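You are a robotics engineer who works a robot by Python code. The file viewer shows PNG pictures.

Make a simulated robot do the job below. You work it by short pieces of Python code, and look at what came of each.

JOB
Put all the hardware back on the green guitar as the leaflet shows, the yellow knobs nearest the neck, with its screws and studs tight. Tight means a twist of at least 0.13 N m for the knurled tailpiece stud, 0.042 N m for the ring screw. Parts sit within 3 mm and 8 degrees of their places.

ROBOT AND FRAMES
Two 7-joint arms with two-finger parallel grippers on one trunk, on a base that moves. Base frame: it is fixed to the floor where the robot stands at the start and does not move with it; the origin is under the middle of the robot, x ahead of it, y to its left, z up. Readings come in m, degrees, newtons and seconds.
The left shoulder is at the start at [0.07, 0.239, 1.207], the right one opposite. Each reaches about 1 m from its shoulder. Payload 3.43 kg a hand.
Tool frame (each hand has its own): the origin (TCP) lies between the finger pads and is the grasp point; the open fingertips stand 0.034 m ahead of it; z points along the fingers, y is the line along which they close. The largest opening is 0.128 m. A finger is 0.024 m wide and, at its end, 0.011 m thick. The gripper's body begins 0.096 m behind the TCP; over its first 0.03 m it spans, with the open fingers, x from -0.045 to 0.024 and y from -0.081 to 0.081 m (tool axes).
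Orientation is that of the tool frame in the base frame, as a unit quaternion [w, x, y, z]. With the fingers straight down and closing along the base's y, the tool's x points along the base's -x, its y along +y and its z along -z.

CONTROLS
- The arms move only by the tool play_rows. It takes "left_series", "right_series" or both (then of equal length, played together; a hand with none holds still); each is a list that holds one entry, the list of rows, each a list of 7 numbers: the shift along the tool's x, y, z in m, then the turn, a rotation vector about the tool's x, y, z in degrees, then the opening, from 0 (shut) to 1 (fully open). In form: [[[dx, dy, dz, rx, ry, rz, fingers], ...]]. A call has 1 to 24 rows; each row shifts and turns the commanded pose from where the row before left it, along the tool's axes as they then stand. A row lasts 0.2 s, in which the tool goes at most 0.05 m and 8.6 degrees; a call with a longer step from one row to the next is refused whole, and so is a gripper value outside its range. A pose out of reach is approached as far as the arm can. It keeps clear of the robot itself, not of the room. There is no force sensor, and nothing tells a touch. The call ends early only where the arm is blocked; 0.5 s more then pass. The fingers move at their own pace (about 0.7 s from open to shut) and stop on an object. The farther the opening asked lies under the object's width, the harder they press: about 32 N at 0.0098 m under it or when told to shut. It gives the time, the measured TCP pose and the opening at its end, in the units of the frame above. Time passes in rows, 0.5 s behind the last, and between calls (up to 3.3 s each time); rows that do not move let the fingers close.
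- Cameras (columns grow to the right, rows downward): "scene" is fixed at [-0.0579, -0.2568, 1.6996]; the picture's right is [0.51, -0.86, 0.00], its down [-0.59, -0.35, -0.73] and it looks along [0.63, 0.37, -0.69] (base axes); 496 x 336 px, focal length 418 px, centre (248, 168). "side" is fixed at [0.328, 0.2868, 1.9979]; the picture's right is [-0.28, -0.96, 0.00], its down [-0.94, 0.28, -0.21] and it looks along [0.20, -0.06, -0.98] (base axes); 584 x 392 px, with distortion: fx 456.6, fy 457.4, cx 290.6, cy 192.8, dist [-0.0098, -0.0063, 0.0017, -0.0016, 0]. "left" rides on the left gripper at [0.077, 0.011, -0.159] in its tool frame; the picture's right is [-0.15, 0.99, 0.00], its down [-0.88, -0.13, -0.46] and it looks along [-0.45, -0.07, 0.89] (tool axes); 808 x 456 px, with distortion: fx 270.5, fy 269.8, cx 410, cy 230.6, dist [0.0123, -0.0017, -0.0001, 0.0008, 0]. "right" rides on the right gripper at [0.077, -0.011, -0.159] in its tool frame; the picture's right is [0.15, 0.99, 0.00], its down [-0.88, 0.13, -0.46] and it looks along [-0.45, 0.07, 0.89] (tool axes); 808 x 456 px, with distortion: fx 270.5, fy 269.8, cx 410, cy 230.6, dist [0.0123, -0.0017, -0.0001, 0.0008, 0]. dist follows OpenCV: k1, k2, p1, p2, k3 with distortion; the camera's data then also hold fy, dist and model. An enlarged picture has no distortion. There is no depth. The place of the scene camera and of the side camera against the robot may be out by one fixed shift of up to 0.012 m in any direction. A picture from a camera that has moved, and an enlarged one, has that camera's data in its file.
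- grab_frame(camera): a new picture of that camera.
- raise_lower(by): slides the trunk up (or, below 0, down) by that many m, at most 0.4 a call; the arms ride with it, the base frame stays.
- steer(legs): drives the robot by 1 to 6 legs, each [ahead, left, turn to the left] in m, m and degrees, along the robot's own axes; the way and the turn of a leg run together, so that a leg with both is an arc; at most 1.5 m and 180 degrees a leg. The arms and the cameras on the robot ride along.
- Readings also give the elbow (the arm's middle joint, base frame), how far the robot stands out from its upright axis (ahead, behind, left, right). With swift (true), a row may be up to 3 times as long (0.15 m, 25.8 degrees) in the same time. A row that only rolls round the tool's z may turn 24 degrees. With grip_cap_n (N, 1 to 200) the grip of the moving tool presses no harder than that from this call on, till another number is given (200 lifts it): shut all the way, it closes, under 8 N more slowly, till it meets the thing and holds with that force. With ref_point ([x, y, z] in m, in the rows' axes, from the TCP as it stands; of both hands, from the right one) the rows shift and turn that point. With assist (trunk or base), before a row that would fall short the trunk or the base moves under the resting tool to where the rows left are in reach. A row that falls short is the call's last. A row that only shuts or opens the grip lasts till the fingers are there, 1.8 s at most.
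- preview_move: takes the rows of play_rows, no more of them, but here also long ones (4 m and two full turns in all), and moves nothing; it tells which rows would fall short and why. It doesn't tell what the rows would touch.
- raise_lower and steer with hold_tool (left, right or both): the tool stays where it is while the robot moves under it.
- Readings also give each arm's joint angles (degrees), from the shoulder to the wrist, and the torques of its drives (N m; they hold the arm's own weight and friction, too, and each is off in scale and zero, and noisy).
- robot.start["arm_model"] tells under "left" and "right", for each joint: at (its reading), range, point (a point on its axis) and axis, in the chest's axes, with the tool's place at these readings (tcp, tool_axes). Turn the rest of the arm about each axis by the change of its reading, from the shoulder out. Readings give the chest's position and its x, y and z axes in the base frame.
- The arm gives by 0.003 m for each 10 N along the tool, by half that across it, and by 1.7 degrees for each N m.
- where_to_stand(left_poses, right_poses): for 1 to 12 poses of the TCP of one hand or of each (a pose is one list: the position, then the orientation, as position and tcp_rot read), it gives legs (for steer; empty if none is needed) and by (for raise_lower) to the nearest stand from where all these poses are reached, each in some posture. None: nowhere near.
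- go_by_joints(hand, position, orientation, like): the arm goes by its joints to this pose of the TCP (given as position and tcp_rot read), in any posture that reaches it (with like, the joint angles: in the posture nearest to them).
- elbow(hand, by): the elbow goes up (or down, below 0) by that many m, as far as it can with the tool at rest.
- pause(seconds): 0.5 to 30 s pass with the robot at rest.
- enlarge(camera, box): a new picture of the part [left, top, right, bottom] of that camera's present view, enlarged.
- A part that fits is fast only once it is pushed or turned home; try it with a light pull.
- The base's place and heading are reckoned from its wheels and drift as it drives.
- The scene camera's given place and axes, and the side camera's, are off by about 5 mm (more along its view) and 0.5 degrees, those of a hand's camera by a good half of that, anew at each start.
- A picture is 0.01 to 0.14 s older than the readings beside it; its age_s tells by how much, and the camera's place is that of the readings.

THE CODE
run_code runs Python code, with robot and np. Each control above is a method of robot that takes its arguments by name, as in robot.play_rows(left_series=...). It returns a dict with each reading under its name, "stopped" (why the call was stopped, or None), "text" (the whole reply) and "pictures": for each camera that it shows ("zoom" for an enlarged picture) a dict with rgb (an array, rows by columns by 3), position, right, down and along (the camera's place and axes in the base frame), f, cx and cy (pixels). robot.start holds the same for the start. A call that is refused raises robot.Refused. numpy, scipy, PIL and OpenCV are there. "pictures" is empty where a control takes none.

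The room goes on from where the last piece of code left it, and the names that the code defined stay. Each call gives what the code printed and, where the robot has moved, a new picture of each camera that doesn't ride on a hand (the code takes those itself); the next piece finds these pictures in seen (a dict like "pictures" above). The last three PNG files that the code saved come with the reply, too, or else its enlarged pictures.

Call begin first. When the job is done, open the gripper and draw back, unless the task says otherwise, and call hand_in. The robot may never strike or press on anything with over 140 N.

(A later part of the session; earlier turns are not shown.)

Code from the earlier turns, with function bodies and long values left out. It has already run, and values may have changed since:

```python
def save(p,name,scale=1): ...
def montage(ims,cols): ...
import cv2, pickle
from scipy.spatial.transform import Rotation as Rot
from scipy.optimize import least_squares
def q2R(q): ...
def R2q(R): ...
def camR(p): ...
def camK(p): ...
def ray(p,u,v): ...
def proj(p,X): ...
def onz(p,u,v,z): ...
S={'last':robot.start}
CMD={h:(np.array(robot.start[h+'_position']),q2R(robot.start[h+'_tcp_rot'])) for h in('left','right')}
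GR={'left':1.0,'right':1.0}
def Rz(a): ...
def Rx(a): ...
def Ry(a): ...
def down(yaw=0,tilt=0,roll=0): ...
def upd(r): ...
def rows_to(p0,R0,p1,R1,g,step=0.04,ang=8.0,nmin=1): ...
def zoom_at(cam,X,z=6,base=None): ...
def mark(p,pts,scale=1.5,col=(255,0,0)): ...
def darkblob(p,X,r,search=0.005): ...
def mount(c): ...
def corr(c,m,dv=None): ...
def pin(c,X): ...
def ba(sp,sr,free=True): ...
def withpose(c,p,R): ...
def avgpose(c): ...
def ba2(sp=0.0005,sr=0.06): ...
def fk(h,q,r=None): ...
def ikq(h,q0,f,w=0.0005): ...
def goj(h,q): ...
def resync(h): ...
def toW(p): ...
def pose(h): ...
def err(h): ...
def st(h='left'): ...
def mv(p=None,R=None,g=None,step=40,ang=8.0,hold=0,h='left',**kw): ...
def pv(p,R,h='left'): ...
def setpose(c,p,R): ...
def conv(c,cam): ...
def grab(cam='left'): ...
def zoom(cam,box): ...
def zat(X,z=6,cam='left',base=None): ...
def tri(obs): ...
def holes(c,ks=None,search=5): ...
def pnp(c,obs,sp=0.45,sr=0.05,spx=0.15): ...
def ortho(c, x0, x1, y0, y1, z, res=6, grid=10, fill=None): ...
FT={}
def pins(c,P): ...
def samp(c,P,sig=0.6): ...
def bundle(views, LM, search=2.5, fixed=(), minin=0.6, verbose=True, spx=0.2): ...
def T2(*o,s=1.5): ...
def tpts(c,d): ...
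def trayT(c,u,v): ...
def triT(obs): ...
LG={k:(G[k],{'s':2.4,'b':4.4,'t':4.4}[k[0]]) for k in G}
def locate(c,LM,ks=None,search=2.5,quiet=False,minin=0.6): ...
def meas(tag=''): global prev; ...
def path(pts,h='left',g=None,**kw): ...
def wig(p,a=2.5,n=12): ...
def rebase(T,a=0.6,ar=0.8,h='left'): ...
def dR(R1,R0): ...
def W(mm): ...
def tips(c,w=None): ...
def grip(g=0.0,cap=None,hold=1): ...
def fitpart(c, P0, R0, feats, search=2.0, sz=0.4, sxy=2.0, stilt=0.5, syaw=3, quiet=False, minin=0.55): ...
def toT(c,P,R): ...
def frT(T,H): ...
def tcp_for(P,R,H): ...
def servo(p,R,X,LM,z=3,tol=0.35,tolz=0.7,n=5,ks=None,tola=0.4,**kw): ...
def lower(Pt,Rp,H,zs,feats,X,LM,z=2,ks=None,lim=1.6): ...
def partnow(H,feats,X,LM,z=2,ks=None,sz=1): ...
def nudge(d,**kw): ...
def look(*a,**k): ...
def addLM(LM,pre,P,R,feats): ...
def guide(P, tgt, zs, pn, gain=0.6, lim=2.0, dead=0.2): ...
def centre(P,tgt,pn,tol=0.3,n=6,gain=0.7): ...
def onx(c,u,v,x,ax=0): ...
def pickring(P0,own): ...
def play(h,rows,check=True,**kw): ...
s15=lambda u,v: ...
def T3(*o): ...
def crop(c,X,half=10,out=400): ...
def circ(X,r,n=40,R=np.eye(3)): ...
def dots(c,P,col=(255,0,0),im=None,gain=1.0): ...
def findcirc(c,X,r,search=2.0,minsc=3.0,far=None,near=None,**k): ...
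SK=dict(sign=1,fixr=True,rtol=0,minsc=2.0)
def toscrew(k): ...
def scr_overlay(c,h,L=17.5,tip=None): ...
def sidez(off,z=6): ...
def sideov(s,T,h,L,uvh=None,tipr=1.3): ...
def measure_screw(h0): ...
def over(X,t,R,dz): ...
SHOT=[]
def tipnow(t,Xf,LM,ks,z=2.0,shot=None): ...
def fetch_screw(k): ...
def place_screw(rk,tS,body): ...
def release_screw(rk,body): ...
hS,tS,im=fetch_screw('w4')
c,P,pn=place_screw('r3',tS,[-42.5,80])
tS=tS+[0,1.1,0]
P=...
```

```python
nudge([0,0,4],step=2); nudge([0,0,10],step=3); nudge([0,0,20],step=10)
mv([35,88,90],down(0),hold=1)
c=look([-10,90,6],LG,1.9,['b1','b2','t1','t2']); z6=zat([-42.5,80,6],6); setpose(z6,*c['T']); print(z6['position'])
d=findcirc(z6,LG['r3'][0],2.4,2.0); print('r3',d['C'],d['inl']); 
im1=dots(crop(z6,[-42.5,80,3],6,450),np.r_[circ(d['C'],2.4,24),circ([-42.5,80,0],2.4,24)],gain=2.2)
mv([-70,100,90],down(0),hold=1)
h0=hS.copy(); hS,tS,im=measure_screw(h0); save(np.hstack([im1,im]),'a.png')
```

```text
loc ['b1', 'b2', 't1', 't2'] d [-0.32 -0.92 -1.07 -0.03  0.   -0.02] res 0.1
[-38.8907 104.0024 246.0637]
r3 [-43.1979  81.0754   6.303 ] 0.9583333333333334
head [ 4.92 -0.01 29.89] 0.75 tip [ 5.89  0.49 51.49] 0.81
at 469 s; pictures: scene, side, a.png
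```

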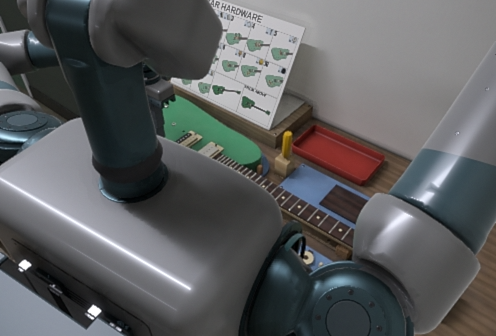

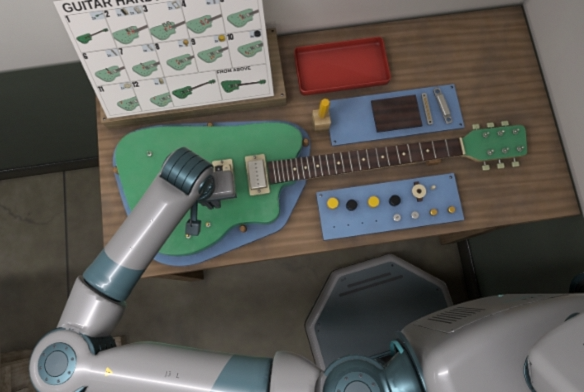

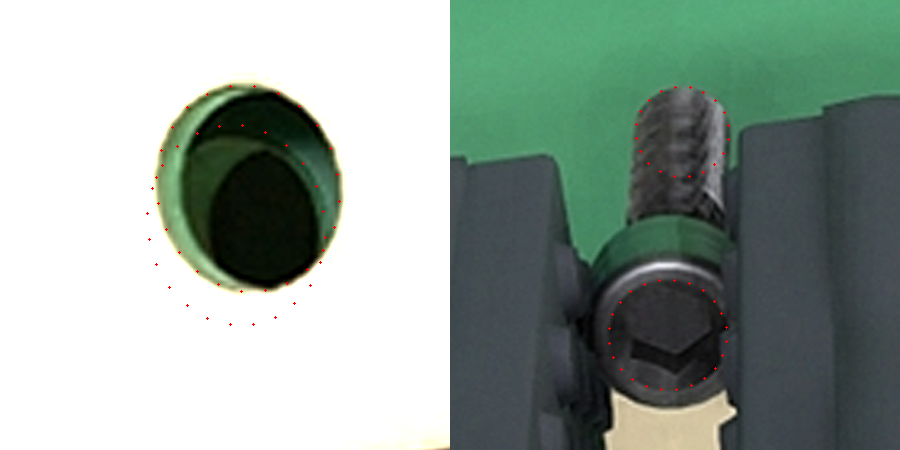

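```python
def upright(ax,R):
    a=R@(ax/np.linalg.norm(ax)); v=np.cross(a,[0,0,-1.]); return Rot.from_rotvec(v/ (np.linalg.norm(v)+1e-12)*np.arcsin(np.linalg.norm(v))).as_matrix()@R
grip(0,28)
hS,tS,im=measure_screw(hS)
LG['r3']=(d['C'],2.4); X=d['C']; Rt=upright(tS-hS,down(0)); print(dR(Rt,down(0)))
GK=[k for k in LG if k[0]!='d']; GK2=['b1','b2','t1','t2']; Xf=np.array([-13,100,6.])
mv(over(X,tS,Rt,30),Rt)
c=servo(over(X,tS,Rt,10),Rt,Xf,LG,1.9,tol=0.8,n=2,ks=GK2,step=15)
c=servo(over(X+[0.2,-0.3,0],tS,Rt,2),Rt,Xf,LG,1.9,tol=0.4,n=6,ks=GK2,step=6); SHOT.clear()
pn=lambda:tipnow(tS,Xf,LG,GK2,1.9,shot=(np.array([6,0,40.]),10))
c,P=pn(); c,P=guide(P,X+[0.2,-0.3,0],[5,2.5],pn,lim=2,gain=0.4)
c,P=centre(P,[-42.4,79.9],pn,tol=0.35,n=6,gain=0.5)
save(montage(SHOT,5),'b.png')
```

```text
w 5.5
head [ 4.93 -0.   29.89] 0.77 tip [ 5.89  0.47 51.49] 0.75
[-1.2492 -2.5422  0.    ]
servo 4 [ 0.03 -0.68  2.66] [-0.18 -0.04  0.03]
servo 4 [-0.53  0.98 -0.02] [-0.17 -0.09  0.05]
servo 4 [-0.19  0.13 -0.26] [-0.15 -0.06  0.05]
n 4 tip [-43.13  80.76   8.04] cmd-true [ 0.2 -0.1  0.3] tau [15.91, 6.2, 9.27, 1.21, 0.01, 0.18, -0.02]
n 4 tip [-42.9   81.65   4.6 ] cmd-true [-0.1 -1.1  0.7] tau [16.04, 5.57, 9.29, 0.83, 0.01, 0.18, -0.07]
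n 4 tip [-42.93  82.17   1.81] cmd-true [ 0.  -1.9  0.9] tau [16.03, 5.49, 9.37, 0.86, 0.18, 0.16, -0.06]
n 4 tip [-42.82  81.29   1.46] cmd-true [ 0.2 -2.1  1.3] tau [15.98, 5.5, 9.28, 1.22, 0.09, 0.08, -0.01]
n 4 tip [-42.35  79.51   2.24] cmd-true [-0.1 -1.   0.5] tau [17.01, 5.65, 9.41, 0.83, 0.11, 0.06, -0.02]
n 4 tip [-42.06  79.86   2.08] cmd-true [-0.4 -1.3  0.7] tau [16.05, 6.4, 9.32, 0.85, 0.04, 0.14, -0.05]
at 476 s; pictures: scene, side, b.png
```

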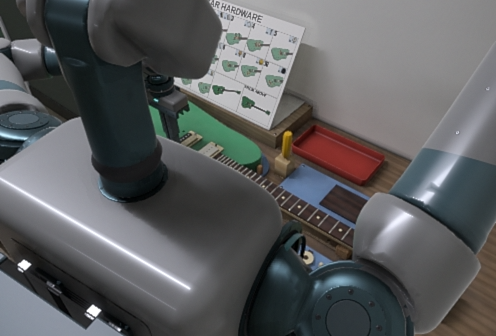

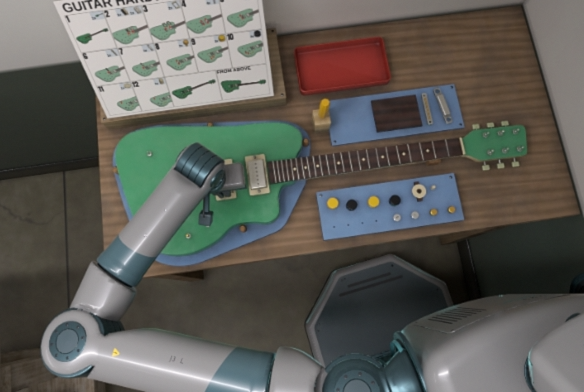

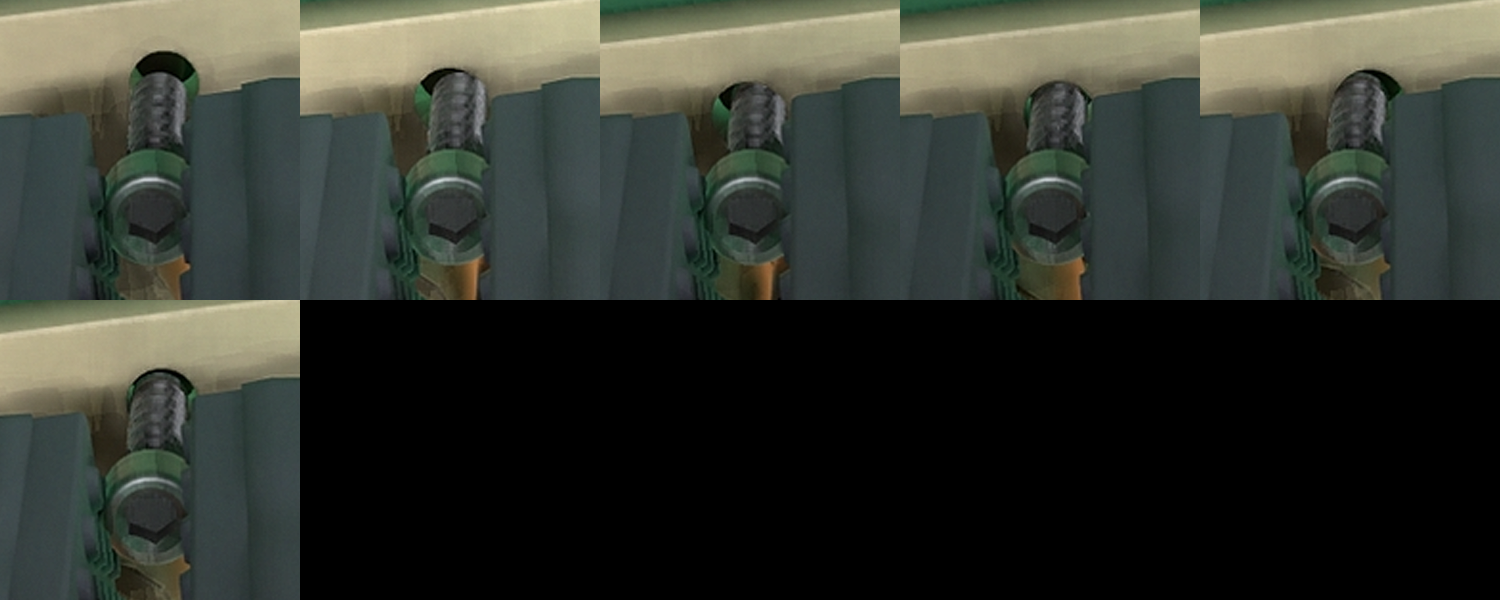

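```python
SHOT.clear()
for i in range(6):
    e=np.array([-42.5,80])-P[:2]; e[np.abs(e)<0.3]=0
    nudge([*(0.4*e),-1.1]); c,P=pn()
    if S['last']['left_joint torques'][2]<8.0 or P[2]<-3.2: break
save(montage(SHOT,6),'b.png')
```

```text
n 4 tip [-42.7   79.82   0.75] cmd-true [ 0.1 -1.2  0.9] tau [16.04, 6.44, 9.23, 1.34, 0.01, 0.18, -0.02]
n 4 tip [-42.8   80.24  -0.34] cmd-true [ 0.1 -1.6  0.9] tau [16.04, 6.1, 9.27, 0.95, 0.01, 0.18, -0.01]
n 4 tip [-42.7   80.65  -0.64] cmd-true [ 0.1 -2.1  0.1] tau [15.34, 6.26, 9.01, 0.53, 0.03, 0.15, -0.09]
n 4 tip [-42.67  80.68  -0.74] cmd-true [ 0.1 -2.4 -0.9] tau [13.94, 6.03, 7.86, 0.53, -0.09, 0.15, -0.08]
at 478 s; pictures: scene, side, b.png
```

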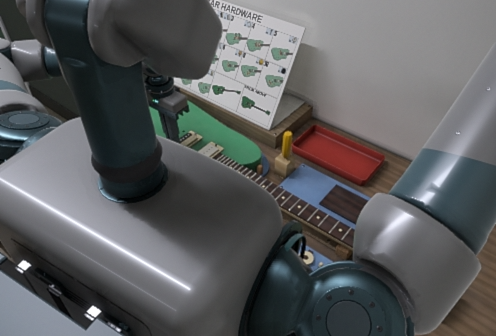

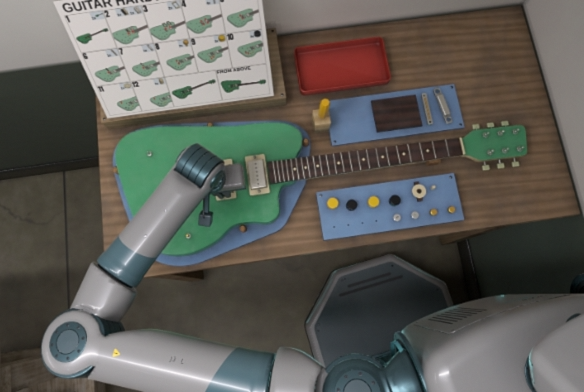

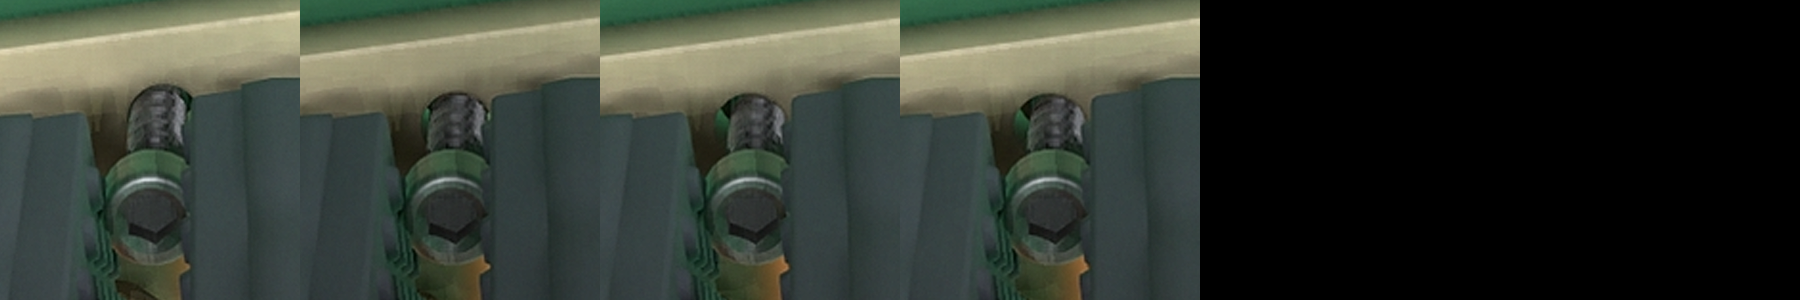

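```python
SHOT.clear()
nudge([0.2,0,0.7]); c,P=pn()
for i in range(8):
    if P[2]<-1.1: break
    e=np.array([-42.35,79.95])-P[:2]; e[np.abs(e)<0.12]=0
    dz=-0.4 if S['last']['left_joint torques'][2]>8.9 else 0
    nudge([*(0.7*e),dz]); c,P=pn()
save(montage(SHOT,5),'b.png')
```

```text
n 4 tip [-42.65  80.7   -0.74] cmd-true [ 0.3 -2.4 -0.2] tau [14.56, 5.83, 7.53, 0.45, -0.1, 0.0, -0.05]
n 4 tip [-42.57  80.73  -0.81] cmd-true [ 0.4 -2.9 -0.1] tau [14.97, 4.87, 7.77, 0.36, -0.03, 0.47, -0.04]
n 4 tip [-41.78  79.62  -2.13] cmd-true [-0.2 -2.3  1.2] tau [17.02, 5.61, 9.53, 0.77, 0.16, 0.02, -0.07]
at 479 s; pictures: scene, side, b.png
```

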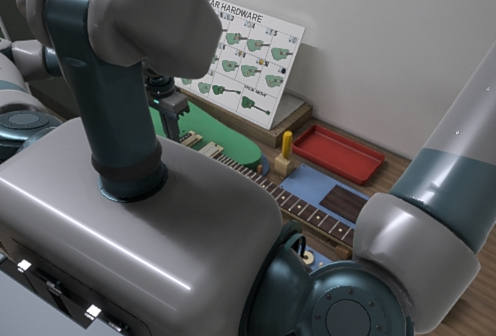

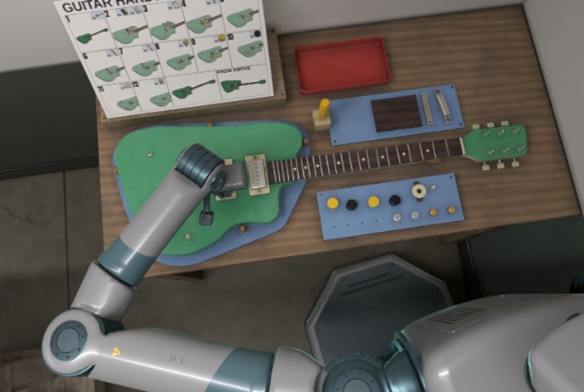

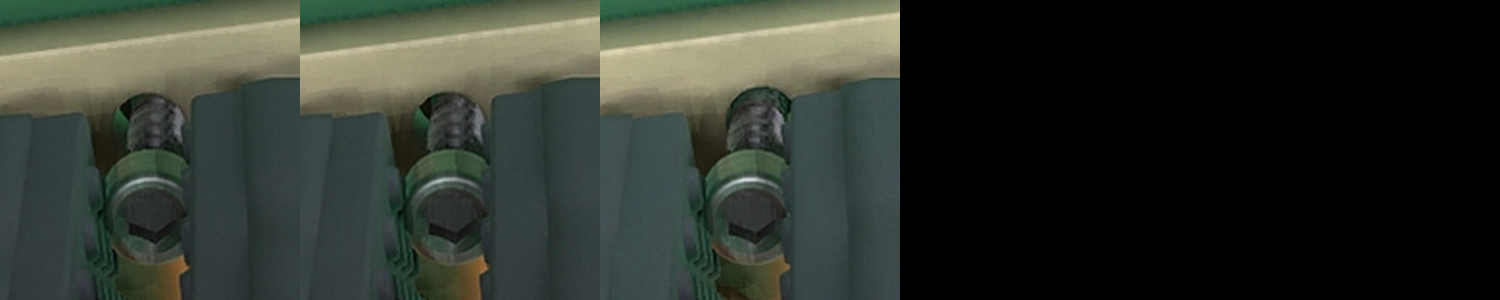

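```python
nudge([-0.2,0.1,-1.3]); c,P=pn()
im1=release_screw('r3',[-42.5,80])
mv([40,40,80],down(0),g=1.0,hold=1); c=look([0,70,6],LG,1.7,['b1','b2','t1','t2'])
SP={'s1':[-42.5,0],'s2':[42.5,0],'s3':[-42.5,80],'s4':[42.5,80]}
def screwshots(c,zt=12.4):
    ims=[]
    for k,xy in SP.items():
        X=np.array([*xy,zt]); z6=zat(X,6); setpose(z6,*c['T']); d=findcirc(z6,X,2.25,1.5,**SK); print(k,d and (d['C'].round(2),round(d['inl'],2)))
        ims.append(dots(crop(z6,X-[0,0,2],8,350),np.r_[circ(X,2.25,24),circ([*xy,6.1],3.3,24)],gain=1.3))
    return ims
save(montage(screwshots(c),4),'a.png'); save(c,'b.png')
```

```text
n 4 tip [-41.33  79.59  -2.99] cmd-true [-0.8 -2.2  0.7] tau [16.1, 6.67, 9.19, 1.34, 0.03, 0.17, 0.0]
w 16.4
loc ['b1', 't1', 't2', 'pm0', 'pm2', 'z0', 'z1', 'z2', 'z3', 'z4'] d [ 0.01 -0.9  -0.2   0.03  0.02  0.04] res 0.83
(array([-42.1817,  79.8869,  12.4   ]), np.float64(0.7916666666666666))
loc ['b1', 'b2', 't1', 't2'] d [-0.31 -0.04 -0.15 -0.01  0.01 -0.01] res 0.09
s1 (array([-42.48,  -0.12,  12.4 ]), np.float64(1.0))
s2 (array([42.86, -0.21, 12.4 ]), np.float64(0.92))
s3 (array([-42.43,  80.08,  12.4 ]), np.float64(1.0))
s4 (array([42.88, 80.06, 12.4 ]), np.float64(1.0))
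at 484 s; pictures: scene, side, a.png, b.png
```

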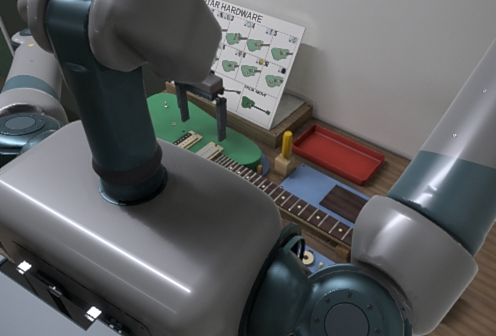

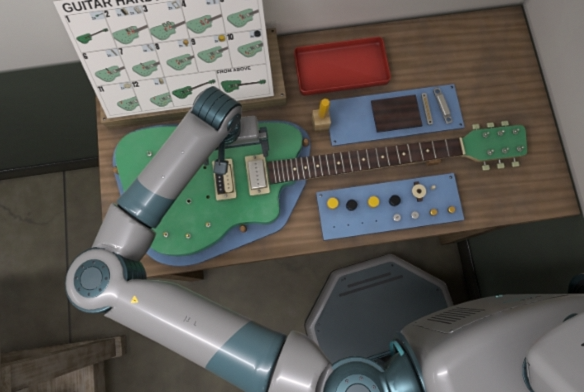

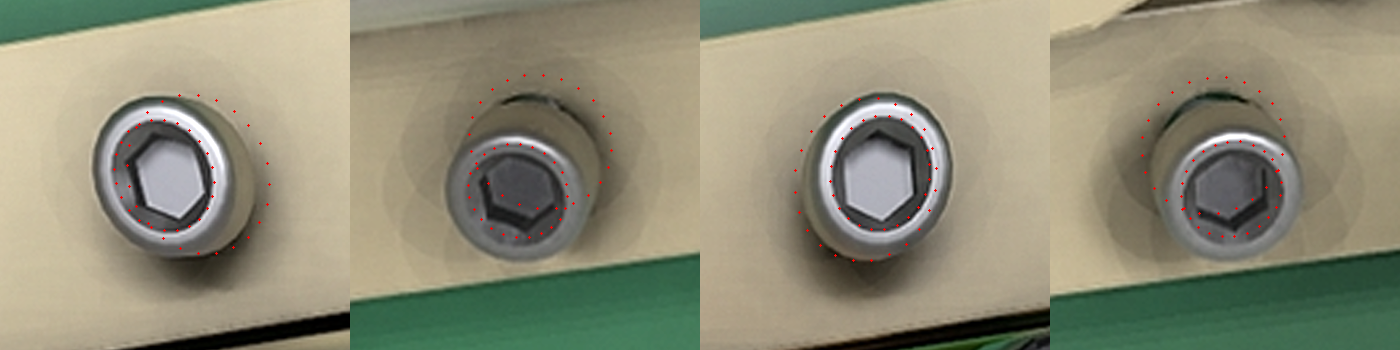

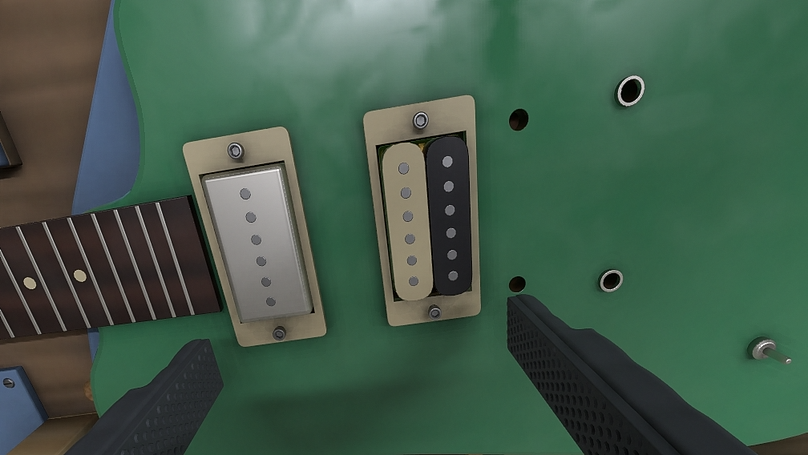

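```python
DV=[]
mv([60,-60,170],down(0))
mv([60,-180,150],down(0,15),hold=1); DV.append(zat([125,-179,50],2.6))
mv([125,-240,150],down(90),hold=1); DV.append(zat([125,-179,50],2.6))
mv([170,-180,150],down(0),hold=1); DV.append(zat([125,-179,50],2.6))
mv([125,-110,150],down(-90),hold=1); DV.append(zat([125,-179,50],2.6)); st()
save(montage(DV,2),'a.png')
```

```text
l pos [ 123.6 -107.8  149.9] err [-1.4  2.2 -0.1] [-0.06 -0.25  0.02] w 127.3 q [ 84  33 -80  95  85 -97 -37] tau [26.82, 0.69, 9.69, 0.24, 0.02, -0.03, -0.01]
at 497 s; pictures: scene, side, a.png
```

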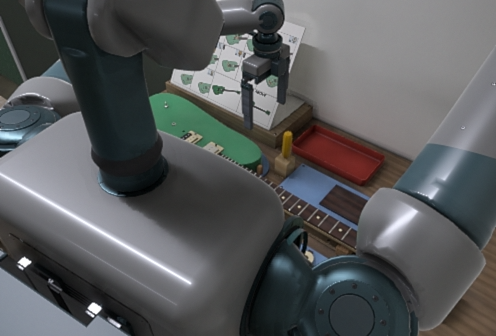

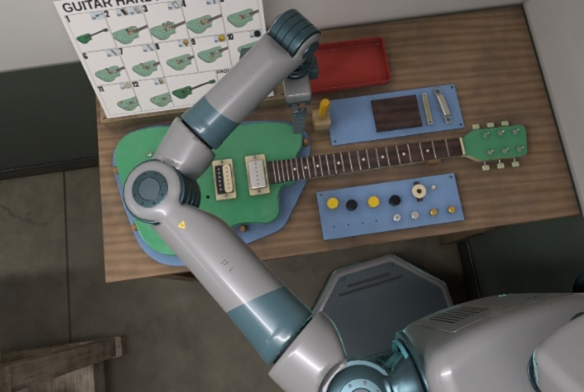

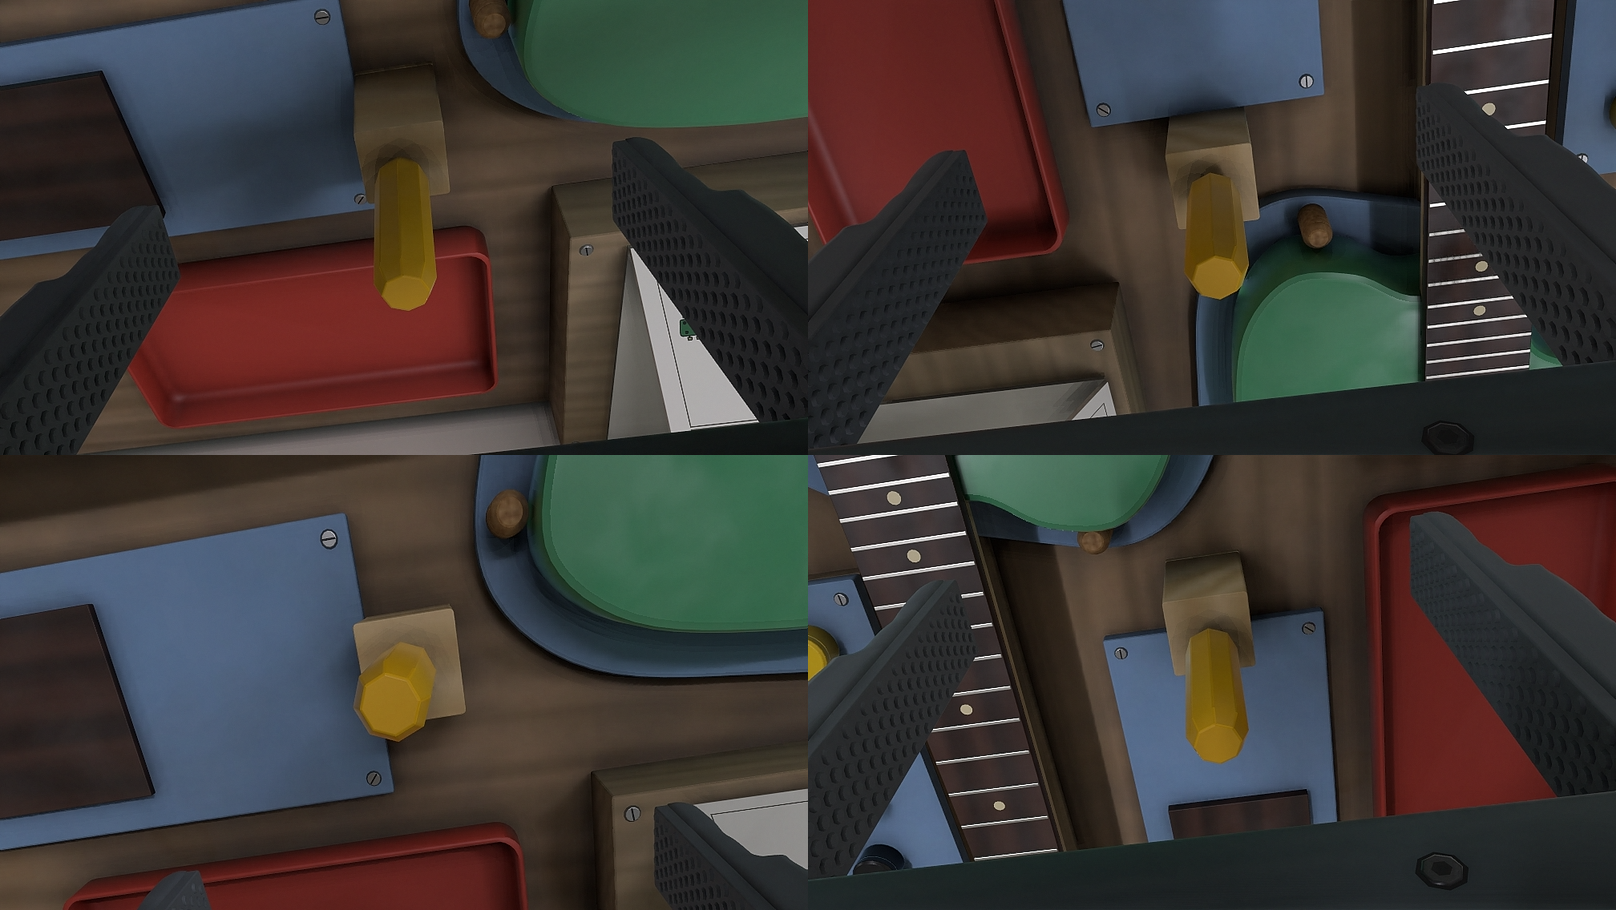

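```python
def yellow(c,X):
    hsv=cv2.cvtColor(c['rgb'],cv2.COLOR_RGB2HSV); m_=((hsv[...,0]>14)&(hsv[...,0]<32)&(hsv[...,1]>175)&(hsv[...,2]>45)).astype(np.uint8)
    m_=cv2.morphologyEx(m_,cv2.MORPH_CLOSE,np.ones((3,3)))
    n,lab=cv2.connectedComponents(m_); u,v=pins(c,X).astype(int); l=lab[v,u]
    cs,_=cv2.findContours((lab==l).astype(np.uint8),cv2.RETR_EXTERNAL,cv2.CHAIN_APPROX_NONE); return max(cs,key=len)[::4,0].astype(float)
def drv_model(x):
    top=x[:3]; R=Rot.from_rotvec([x[3],x[4],0],degrees=True).as_matrix()@Rz(x[5]); Rr,r1,h1,L,r2,h2=x[6:12]
    t=np.radians(np.arange(8)*45+22.5); E=np.c_[np.cos(t),np.sin(t),0*t]
    return top+np.concatenate([E*r+[0,0,-z] for r,z in((r1,0),(Rr,h1),(Rr,L-h2),(r2,L))])@R.T
def hulld(uv,pts):
    from scipy.spatial import ConvexHull
    eq=ConvexHull(uv).equations; return (pts@eq[:,:2].T+eq[:,2]).max(1)
views=DV+[FT['a']]; sil=[yellow(c,[125,-179.5,55]) for c in views]
best=None
for a0 in(0,15,30):
    x0=np.r_[125,-180.5,90,2,0,a0,12.5,9.5,5,84,8,8,np.zeros(3*len(views))]
    def f(x):
        P=drv_model(x); d=x[12:].reshape(-1,3)
        return np.concatenate([(hulld(pins(c,P+dd),s)+0.5)/0.5 for c,s,dd in zip(views,sil,d)]+[x[12:]/0.1])
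    s=least_squares(f,x0,loss='cauchy',f_scale=1.5)
    print(s.cost,s.x[:12].round(2))
    if best is None or s.cost<best.cost: best=s
DX=best.x[:12]; print(best.x[12:].round(2))
save(montage([dots(crop(c,[125,-179,50],50,400),drv_model(DX)+d,gain=1.3) for c,d in zip(views,best.x[12:].reshape(-1,3))],3),'a.png')
print('block',T2((DV[2],354,623-455),(DV[1],1166-808,147),(DV[3],1164-808,590-455),s=1))
print([onz(DV[2],u,v-455,4.2).round(1) for u,v in((354,623),(453,607),(465,713))])
```

```text
713.0538704701576 [ 124.82 -181.37   89.73    1.44   -0.27   22.22   11.72    9.26    7.06   77.45    9.43   48.81]
742.4648122569969 [ 120.06 -180.67   82.15    1.36   -0.89   20.67    9.08   11.95   -8.5    50.18    2.65  -18.05]
713.0674418091623 [ 124.82 -181.37   89.74    1.44   -0.26   22.27   11.72    9.26    7.07   77.43    9.44   48.71]
[ -0.09   0.63  -0.01   0.18   0.83   0.03   2.99  -0.07 -10.08   0.04  -0.05  -0.05  -0.35   0.05   0.04]
block (array([ 119.04, -185.92,  -37.13]), [19.65, 28.54, 22.47])
[array([ 105.5, -196.9,    4.2]), array([ 105.6, -157.8,    4.2]), array([ 145.6, -158.2,    4.2])]
at 497 s; pictures: a.png
```

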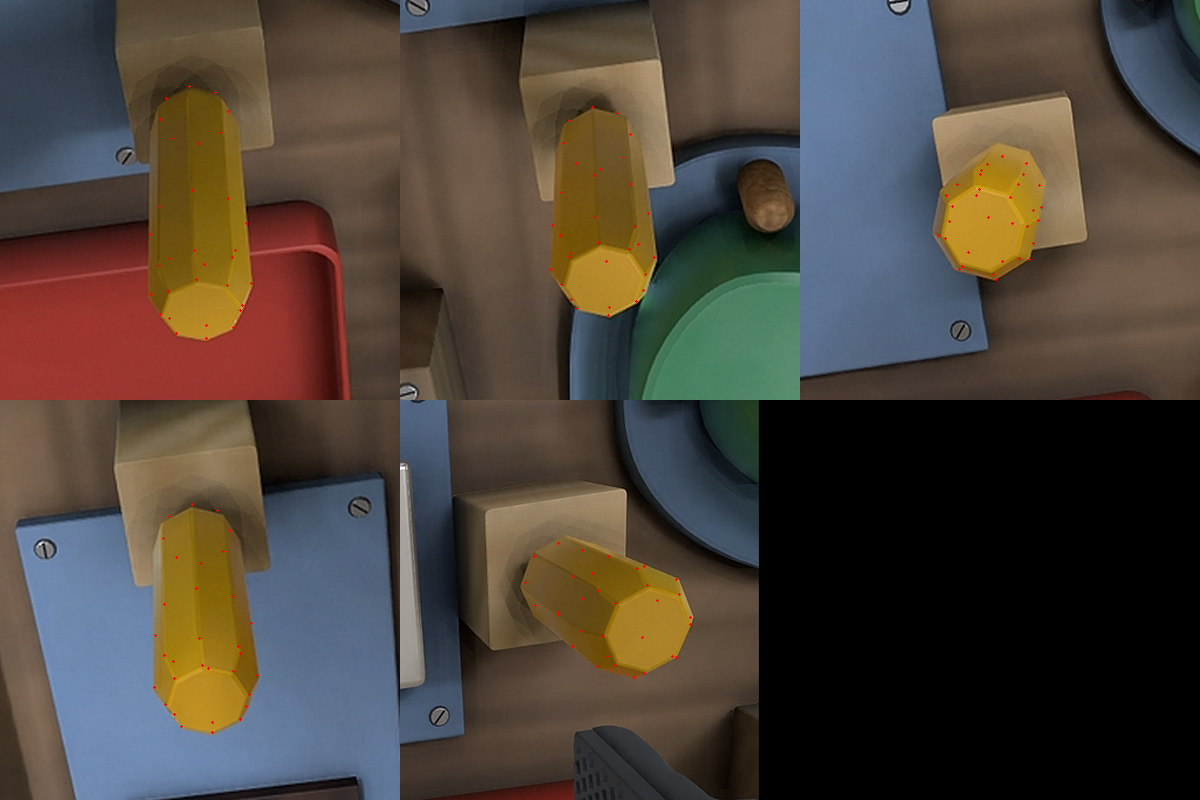

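```python
def drv_model(x):
    top=x[:3]; R=Rot.from_rotvec([x[3],x[4],0],degrees=True).as_matrix()@Rz(x[5]); Rr,r1,h1,L,r2,h2,Rb=x[6:13]
    t=np.radians(np.arange(8)*45+22.5); E=np.c_[np.cos(t),np.sin(t),0*t]
    return top+np.concatenate([E*r+[0,0,-z] for r,z in((r1,0),(Rr,h1),(Rb,L-h2),(r2,L))])@R.T
views=[DV[0],DV[1],DV[3],FT['a']]; sil=[yellow(c,[125,-179.5,55]) for c in views]
x0=np.r_[124.9,-181,89.8,2.2,-0.3,22.3,11.8,9.3,6,80,7,7,11.8,np.zeros(12)]
def f(x):
    P=drv_model(x); d=x[13:].reshape(-1,3)
    return np.concatenate([(hulld(pins(c,P+dd),s)+0.5)/0.5 for c,s,dd in zip(views,sil,d)]+[x[13:]/0.1])
s=least_squares(f,x0,loss='cauchy',f_scale=1.5); print(s.cost,s.x.round(2)); DX=s.x[:13]
sc=zat([125,-179,40],6,'scene')
save(np.hstack([crop(sc,[125,-179,40],60,500)['rgb'],dots(crop(FT['h'],[125,-179,40],60,500),drv_model(DX),gain=1.3)]),'a.png')
```

```text
613.8591548383185 [ 124.83 -181.39   89.7     1.89   -0.07   22.46   11.94    9.3     7.73   81.15    6.85    6.76   10.21   -0.06    0.53   -0.01    0.24    0.68    0.05
    0.05   -0.08   -0.04   -0.3    -0.01    0.01]
at 497 s; pictures: a.png
```

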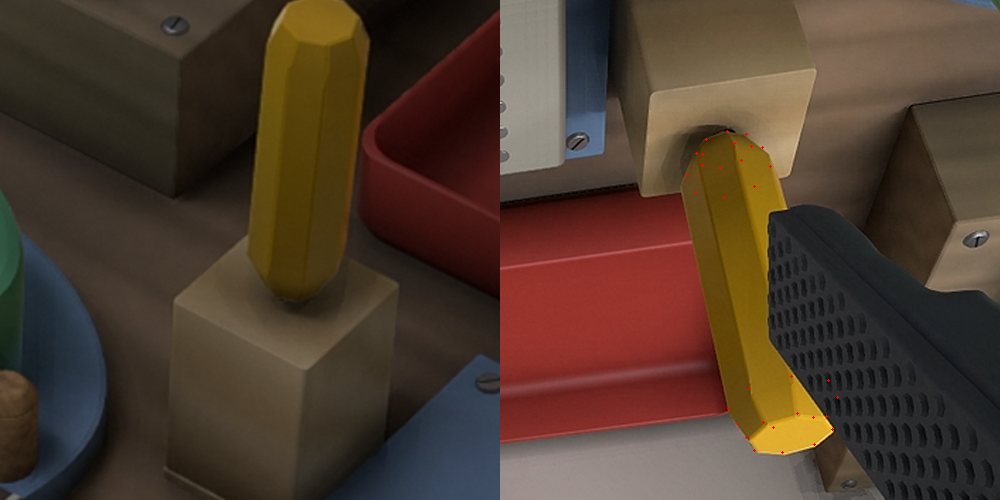

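```python
LD={}
for i,(c,u,v) in enumerate([(DV[3],894-808,498-455),(DV[3],913-808,556-455),(DV[3],937-808,628-455),(DV[3],966-808,709-455),(DV[3],999-808,805-455)]):
    if i!=2 or True: LD['d%d'%i]=(onz(c,u,v,9),3.0)
print({k:v[0].round(1) for k,v in LD.items()})
LD['top']=(np.array([124.9,-180.9,89.8]),8.6)
bundle([DV[0],DV[1],DV[2],DV[3],FT['a'],FT['d'],FT['e'],FT['h']],LD,2.0,minin=0.4)
def poly_top(c,X): return ortho(c,X[0]-15,X[0]+15,X[1]-15,X[1]+15,X[2],12,5)
save(np.hstack([poly_top(c,[125,-181,89.8]) for c in DV]),'a.png')
```

```text
{'d0': array([  0.5, -92.1,   9. ]), 'd1': array([   0.1, -118.4,    9. ]), 'd2': array([  -0.2, -154.1,    9. ]), 'd3': array([   0.4, -199. ,    9. ]), 'd4': array([   0.4, -259.9,    9. ])}
d0 [ -0.19 -91.87   8.25] r 2.94 n 2 res [0.1 0.1]
d1 [  -0.27 -118.25    8.07] r 2.94 n 3 res [0.1 0.1 0.2]
d2 [  -0.86 -151.74    5.89] r 2.83 n 2 res [2.  0.2]
d3 [  -0.02 -199.22    8.23] r 2.93 n 4 res [0.1 0.3 0.6 0.2]
d4 [  -0.25 -260.46    7.91] r 2.94 n 3 res [0.1 0.1 0.2]
top [ 124.9  -180.82   90.58] r 8.67 n 5 res [0. 0. 0. 0. 0.]
dv [[0.2, -0.17, 0.2, -0.0, -0.01, -0.0], [-0.11, -0.35, -0.55, -0.03, -0.01, 0.01], [-0.58, 0.14, -0.08, 0.0, 0.01, -0.0], [-0.22, 0.24, -0.19, 0.03, 0.01, 0.03], [0.19, 0.1, 0.08, 0.0, -0.0, -0.0], [0.61, -0.09, -0.2, -0.01, -0.02, -0.05], [-0.25, 0.73, 0.8, 0.03, 0.02, -0.01], [0.16, -0.52, 0.07, -0.0, -0.0, -0.01]]
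at 497 s; pictures: a.png
```

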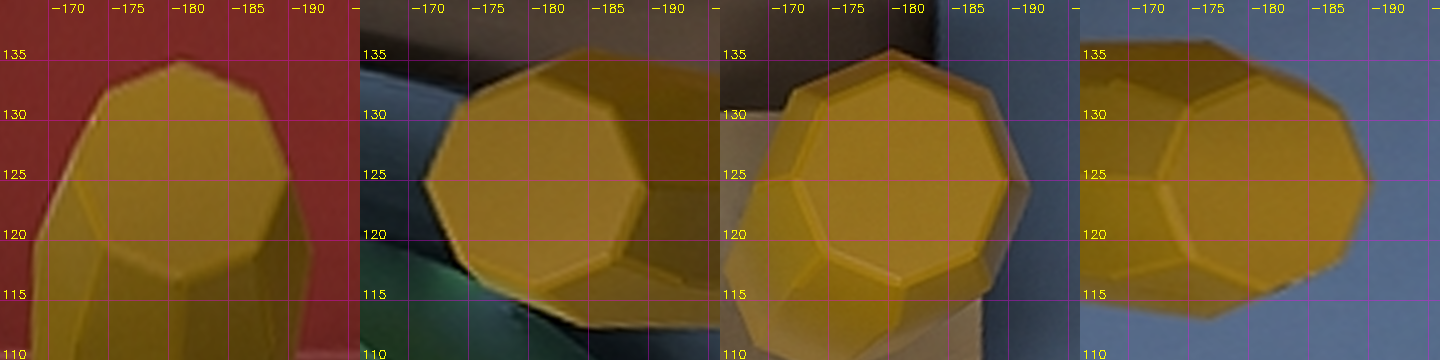

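```python
LD.pop('d2'); DT=LD['top'][0].copy(); DAX=np.array([0,np.sin(np.radians(1.8)),-np.cos(np.radians(1.8))])
RD=Rx(1.8)@down(22.5); print(RD[:,2],DAX)
def dpos(depth): return DT+DAX*depth-RD@[0,0.13,0]
mv(dpos(-60),RD,g=W(50),hold=1)
c=servo(dpos(-20),RD,DT,LD,3,tol=0.6,n=3,ks=['top'],step=15)
c=servo(dpos(36),RD,DT+DAX*30,LD,2.5,tol=0.3,tolz=1,n=7,ks=['top'],step=15); st()
save(dots(c,np.r_[circ(DT,8.7),tips(c)]),'a.png')
```

```text
[ 0.      0.0314 -0.9995] [ 0.      0.0314 -0.9995]
servo 0 [-0.14  1.85 -0.22] [0.14 0.13 0.05]
servo 0 [1.09 1.45 0.43] [0.1  0.17 0.05]
servo 0 [-1.37 -0.31 -0.24] [0.15 0.15 0.01]
servo 0 [ 0.06 -0.22 -0.88] [0.1  0.15 0.04]
l pos [ 125.2 -179.4   53.5] err [ 0.3  0.4 -1.1] [0.2  0.07 0.05] w 49.9 q [ 76  24 -82  92  76 -94  81] tau [26.75, 0.46, 9.88, 1.25, 0.07, 0.06, -0.09]
at 504 s; pictures: scene, side, a.png
```

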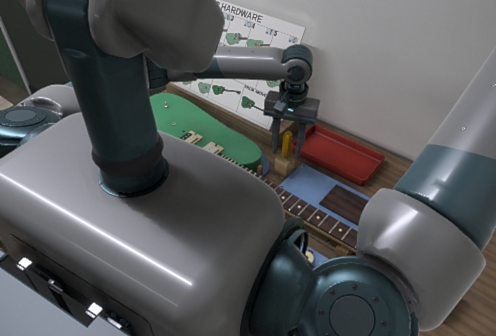

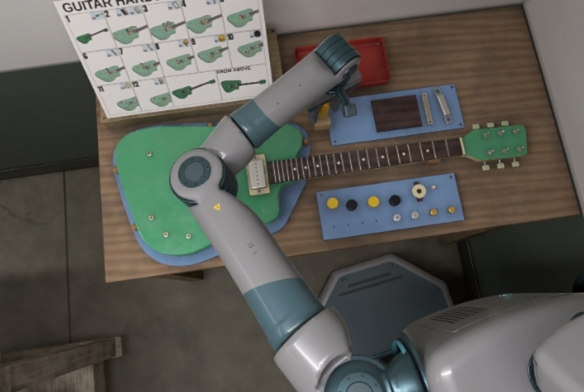

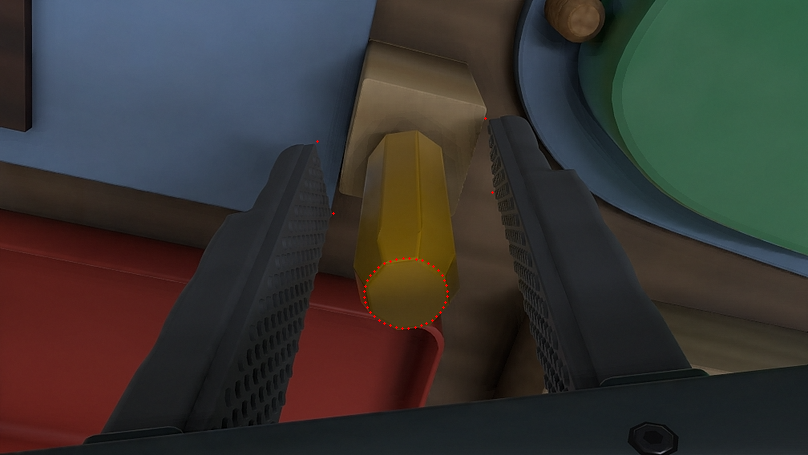

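```python
print(toT(c,DT,np.eye(3))[0]); TG=c['T']
grip(0,32); z1=zat(DT+DAX*40,2.5)
p0=CMD['left'][0].copy()
for dz in(8,30,70,100): 
    mv(p0-DAX*dz,step=8 if dz<75 else 20,hold=1); st()
z2=zat(pose('left')[0]+[0,0,-50],2.5)
save(montage([z1,z2],2),'a.png'); save(zat(pose('left')[0]+[0,0,-50],5,'scene'),'b.png',1.5)
```

```text
[  0.0244   0.4779 -36.8751]
w 22.8
l pos [ 123.9 -181.1   60.9] err [-1.  -1.1 -1.7] [-0.05  0.12  0.05] w 22.8 q [ 77  24 -82  93  77 -95  82] tau [26.94, 1.53, 9.97, 1.66, 0.26, -0.17, -0.08]
l pos [ 123.3 -181.8   84.4] err [-1.6 -1.1 -0.2] [ 0.04 -0.21  0.04] w 22.8 q [ 79  24 -81  94  79 -97  82] tau [27.03, 0.8, 10.18, 2.08, 0.76, -0.18, 0.0]
l pos [ 122.7 -184.5  123.1] err [-2.2 -2.5 -1.5] [ 0.03  0.27 -0.06] w 22.8 q [  81   24  -79   94   82 -100   83] tau [27.93, 1.52, 10.29, 1.13, 0.19, -0.11, -0.09]
l pos [ 124.2 -184.7  154.1] err [-0.8 -1.8 -0.4] [ 0.03  0.27 -0.18] w 22.8 q [  84   23  -77   93   84 -102   83] tau [27.97, 1.26, 9.98, 0.49, 0.08, 0.01, -0.07]
at 509 s; pictures: scene, side, a.png, b.png
```

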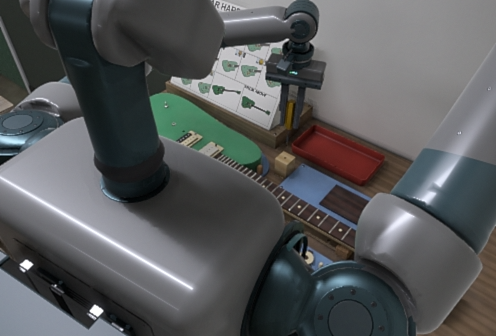

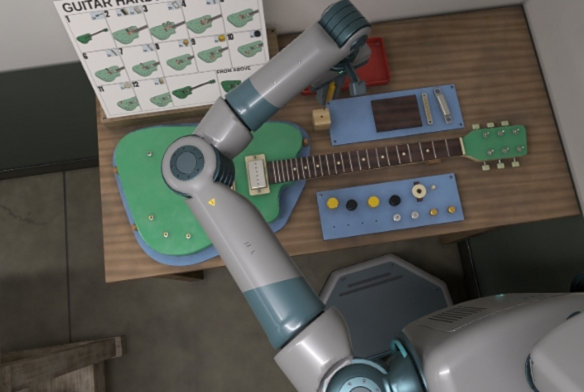

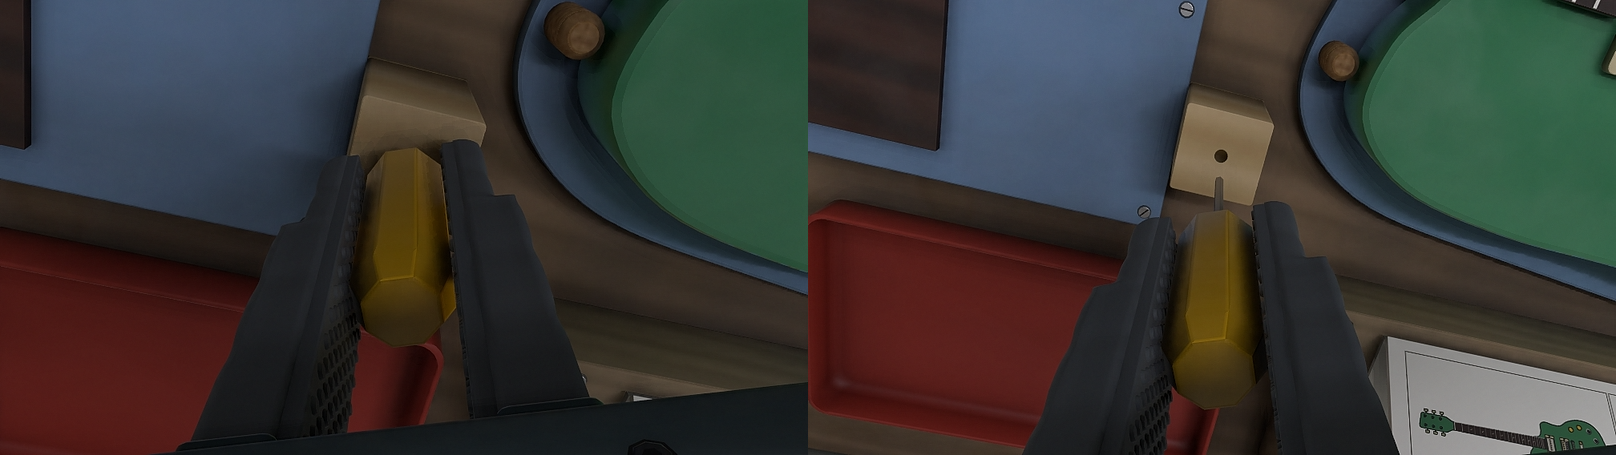

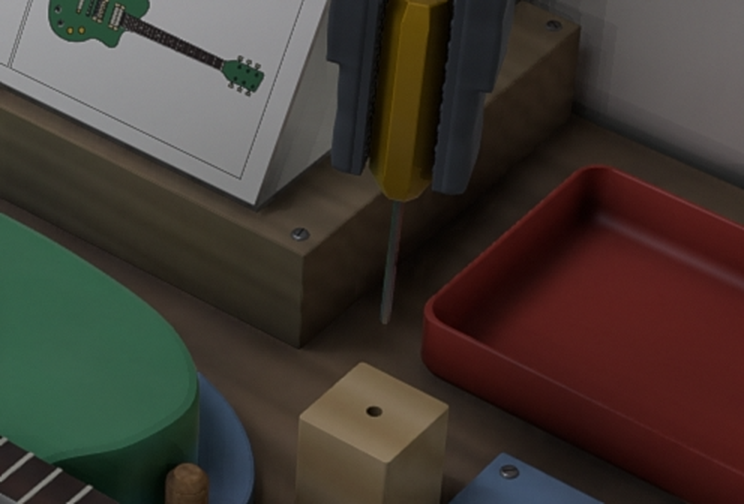

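```python
d=findcirc(z2,[125.2,-177.5,4.2],2.7,2.5,rtol=0.25); print(d); BH=d['C']
mv([60,-60,260],down(0))
STN2=toW([0.54,0.28,1.47]); RS=down(-45,80)
def pvpath(poses):
    p,R=CMD['left']; rows=[]
    for q,R1 in poses: rows+=rows_to(p,R,np.array(q,float),R1,GR['left'],100,15); p,R=np.array(q,float),R1
    return robot.preview_move(left_series=[[[w[0]/1000,w[1]/1000,w[2]/1000,*w[3:]] for w in rows]])['text']
t=pvpath([([0,-20,420],down(-30,40)),(STN2,RS)]); print(t)
if 'every row' in t:
    mv([0,-20,420],down(-30,40)); mv(STN2,RS,hold=2); st(); print(S['last']['stands out'],S['last']['left_elbow'])
    sA=sidez([0,0,75],5); save(sA,'a.png',1.5)
```

```text
{'uv': array([412.5625, 155.7087]), 'C': array([ 125.1607, -178.1188,    4.2   ]), 'r': np.float64(3.0226066864434777), 'inl': np.float64(1.0), 'sc': np.float32(11.008282)}
every row is in reach
l pos [-74.6 -22.3 553.9] err [-2.1 -1.8 -0.4] [-0.2   0.06 -0.26] w 22.8 q [ 95  85 -50 128 122 -43   0] tau [9.2, -1.76, 7.13, -3.53, 0.0, 1.37, -0.01]
[0.617, 0.299, 0.743, 0.412] [0.2148, 0.6648, 1.3128]
at 516 s; pictures: scene, side, a.png
```

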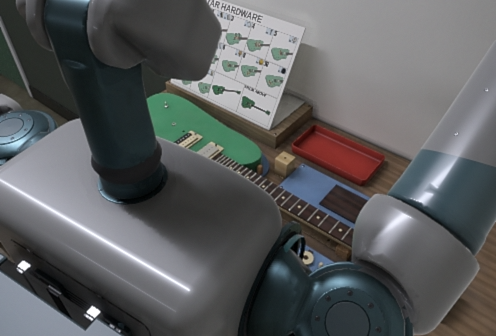

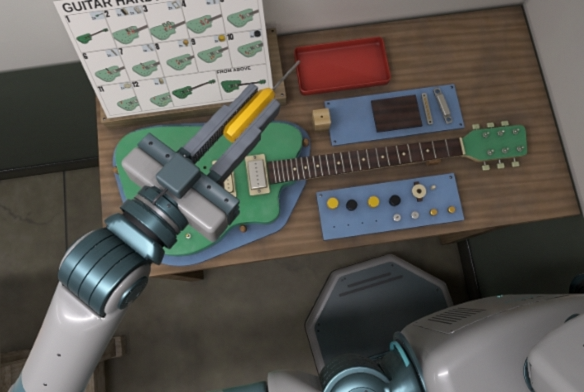

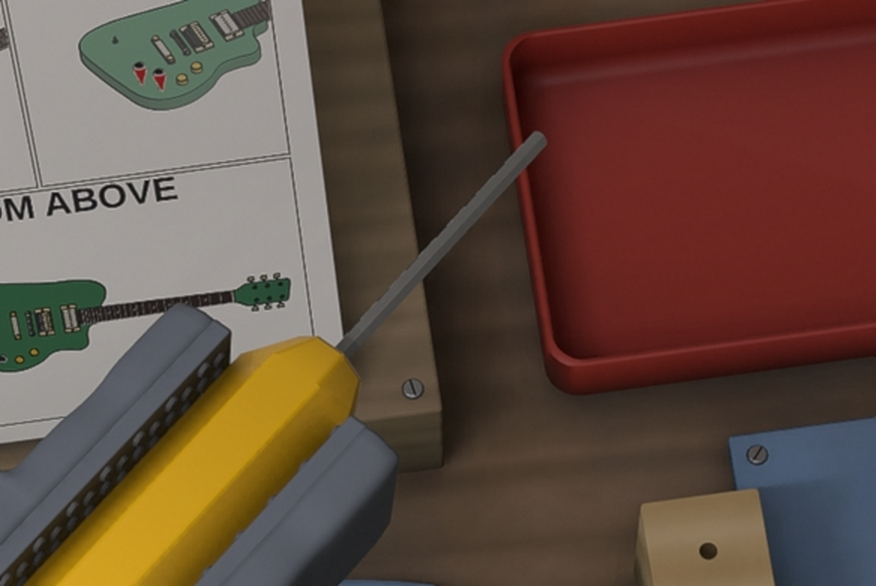

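```python
def roll(a,stepdeg=22,**kw):
    n=int(np.ceil(abs(a)/stepdeg-1e-9)); return play('left',[[0,0,0,0,0,a/n,GR['left']]]*n+[[0,0,0,0,0,0,GR['left']]]*kw.pop('hold',0),**kw)
base=grab('side'); p,R=pose('left'); uv=proj(base,p+R@[0,0,68]); box=[round(uv[0]-49),round(uv[1]-33),round(uv[0]+49),round(uv[1]+33)]
RO=[]; cur=0
for a in(0,90,160,-160,-90,0):
    if a!=cur: roll(a-cur,hold=2)
    cur=a; s=zoom('side',box); s['roll']=a; s['T']=pose('left'); RO.append(s); print(a,S['last']['left_joint angles'],pose('left')[0].round(1))
save(montage(RO,3),'a.png')
```

```text
0 [94.9, 85.1, -49.6, 128.3, 122.2, -43.4, 0.1] [-74.6 -22.3 553.9]
90 [89.0, 84.9, -43.8, 128.4, 122.0, -44.0, -90.0] [-74.7 -21.3 553.8]
160 [84.3, 84.7, -39.1, 128.4, 121.7, -44.1, -160.0] [-74.5 -20.9 553.4]
-160 [93.4, 86.0, -49.8, 128.9, 122.7, -42.3, 158.4] [-73.2 -19.9 552.1]
-90 [88.2, 85.8, -44.2, 129.3, 121.8, -42.4, 89.5] [-74.1 -20.8 552.2]
0 [82.9, 85.6, -38.7, 129.2, 121.8, -42.8, -0.7] [-74.4 -20.3 553.6]
at 525 s; pictures: scene, side, a.png
```

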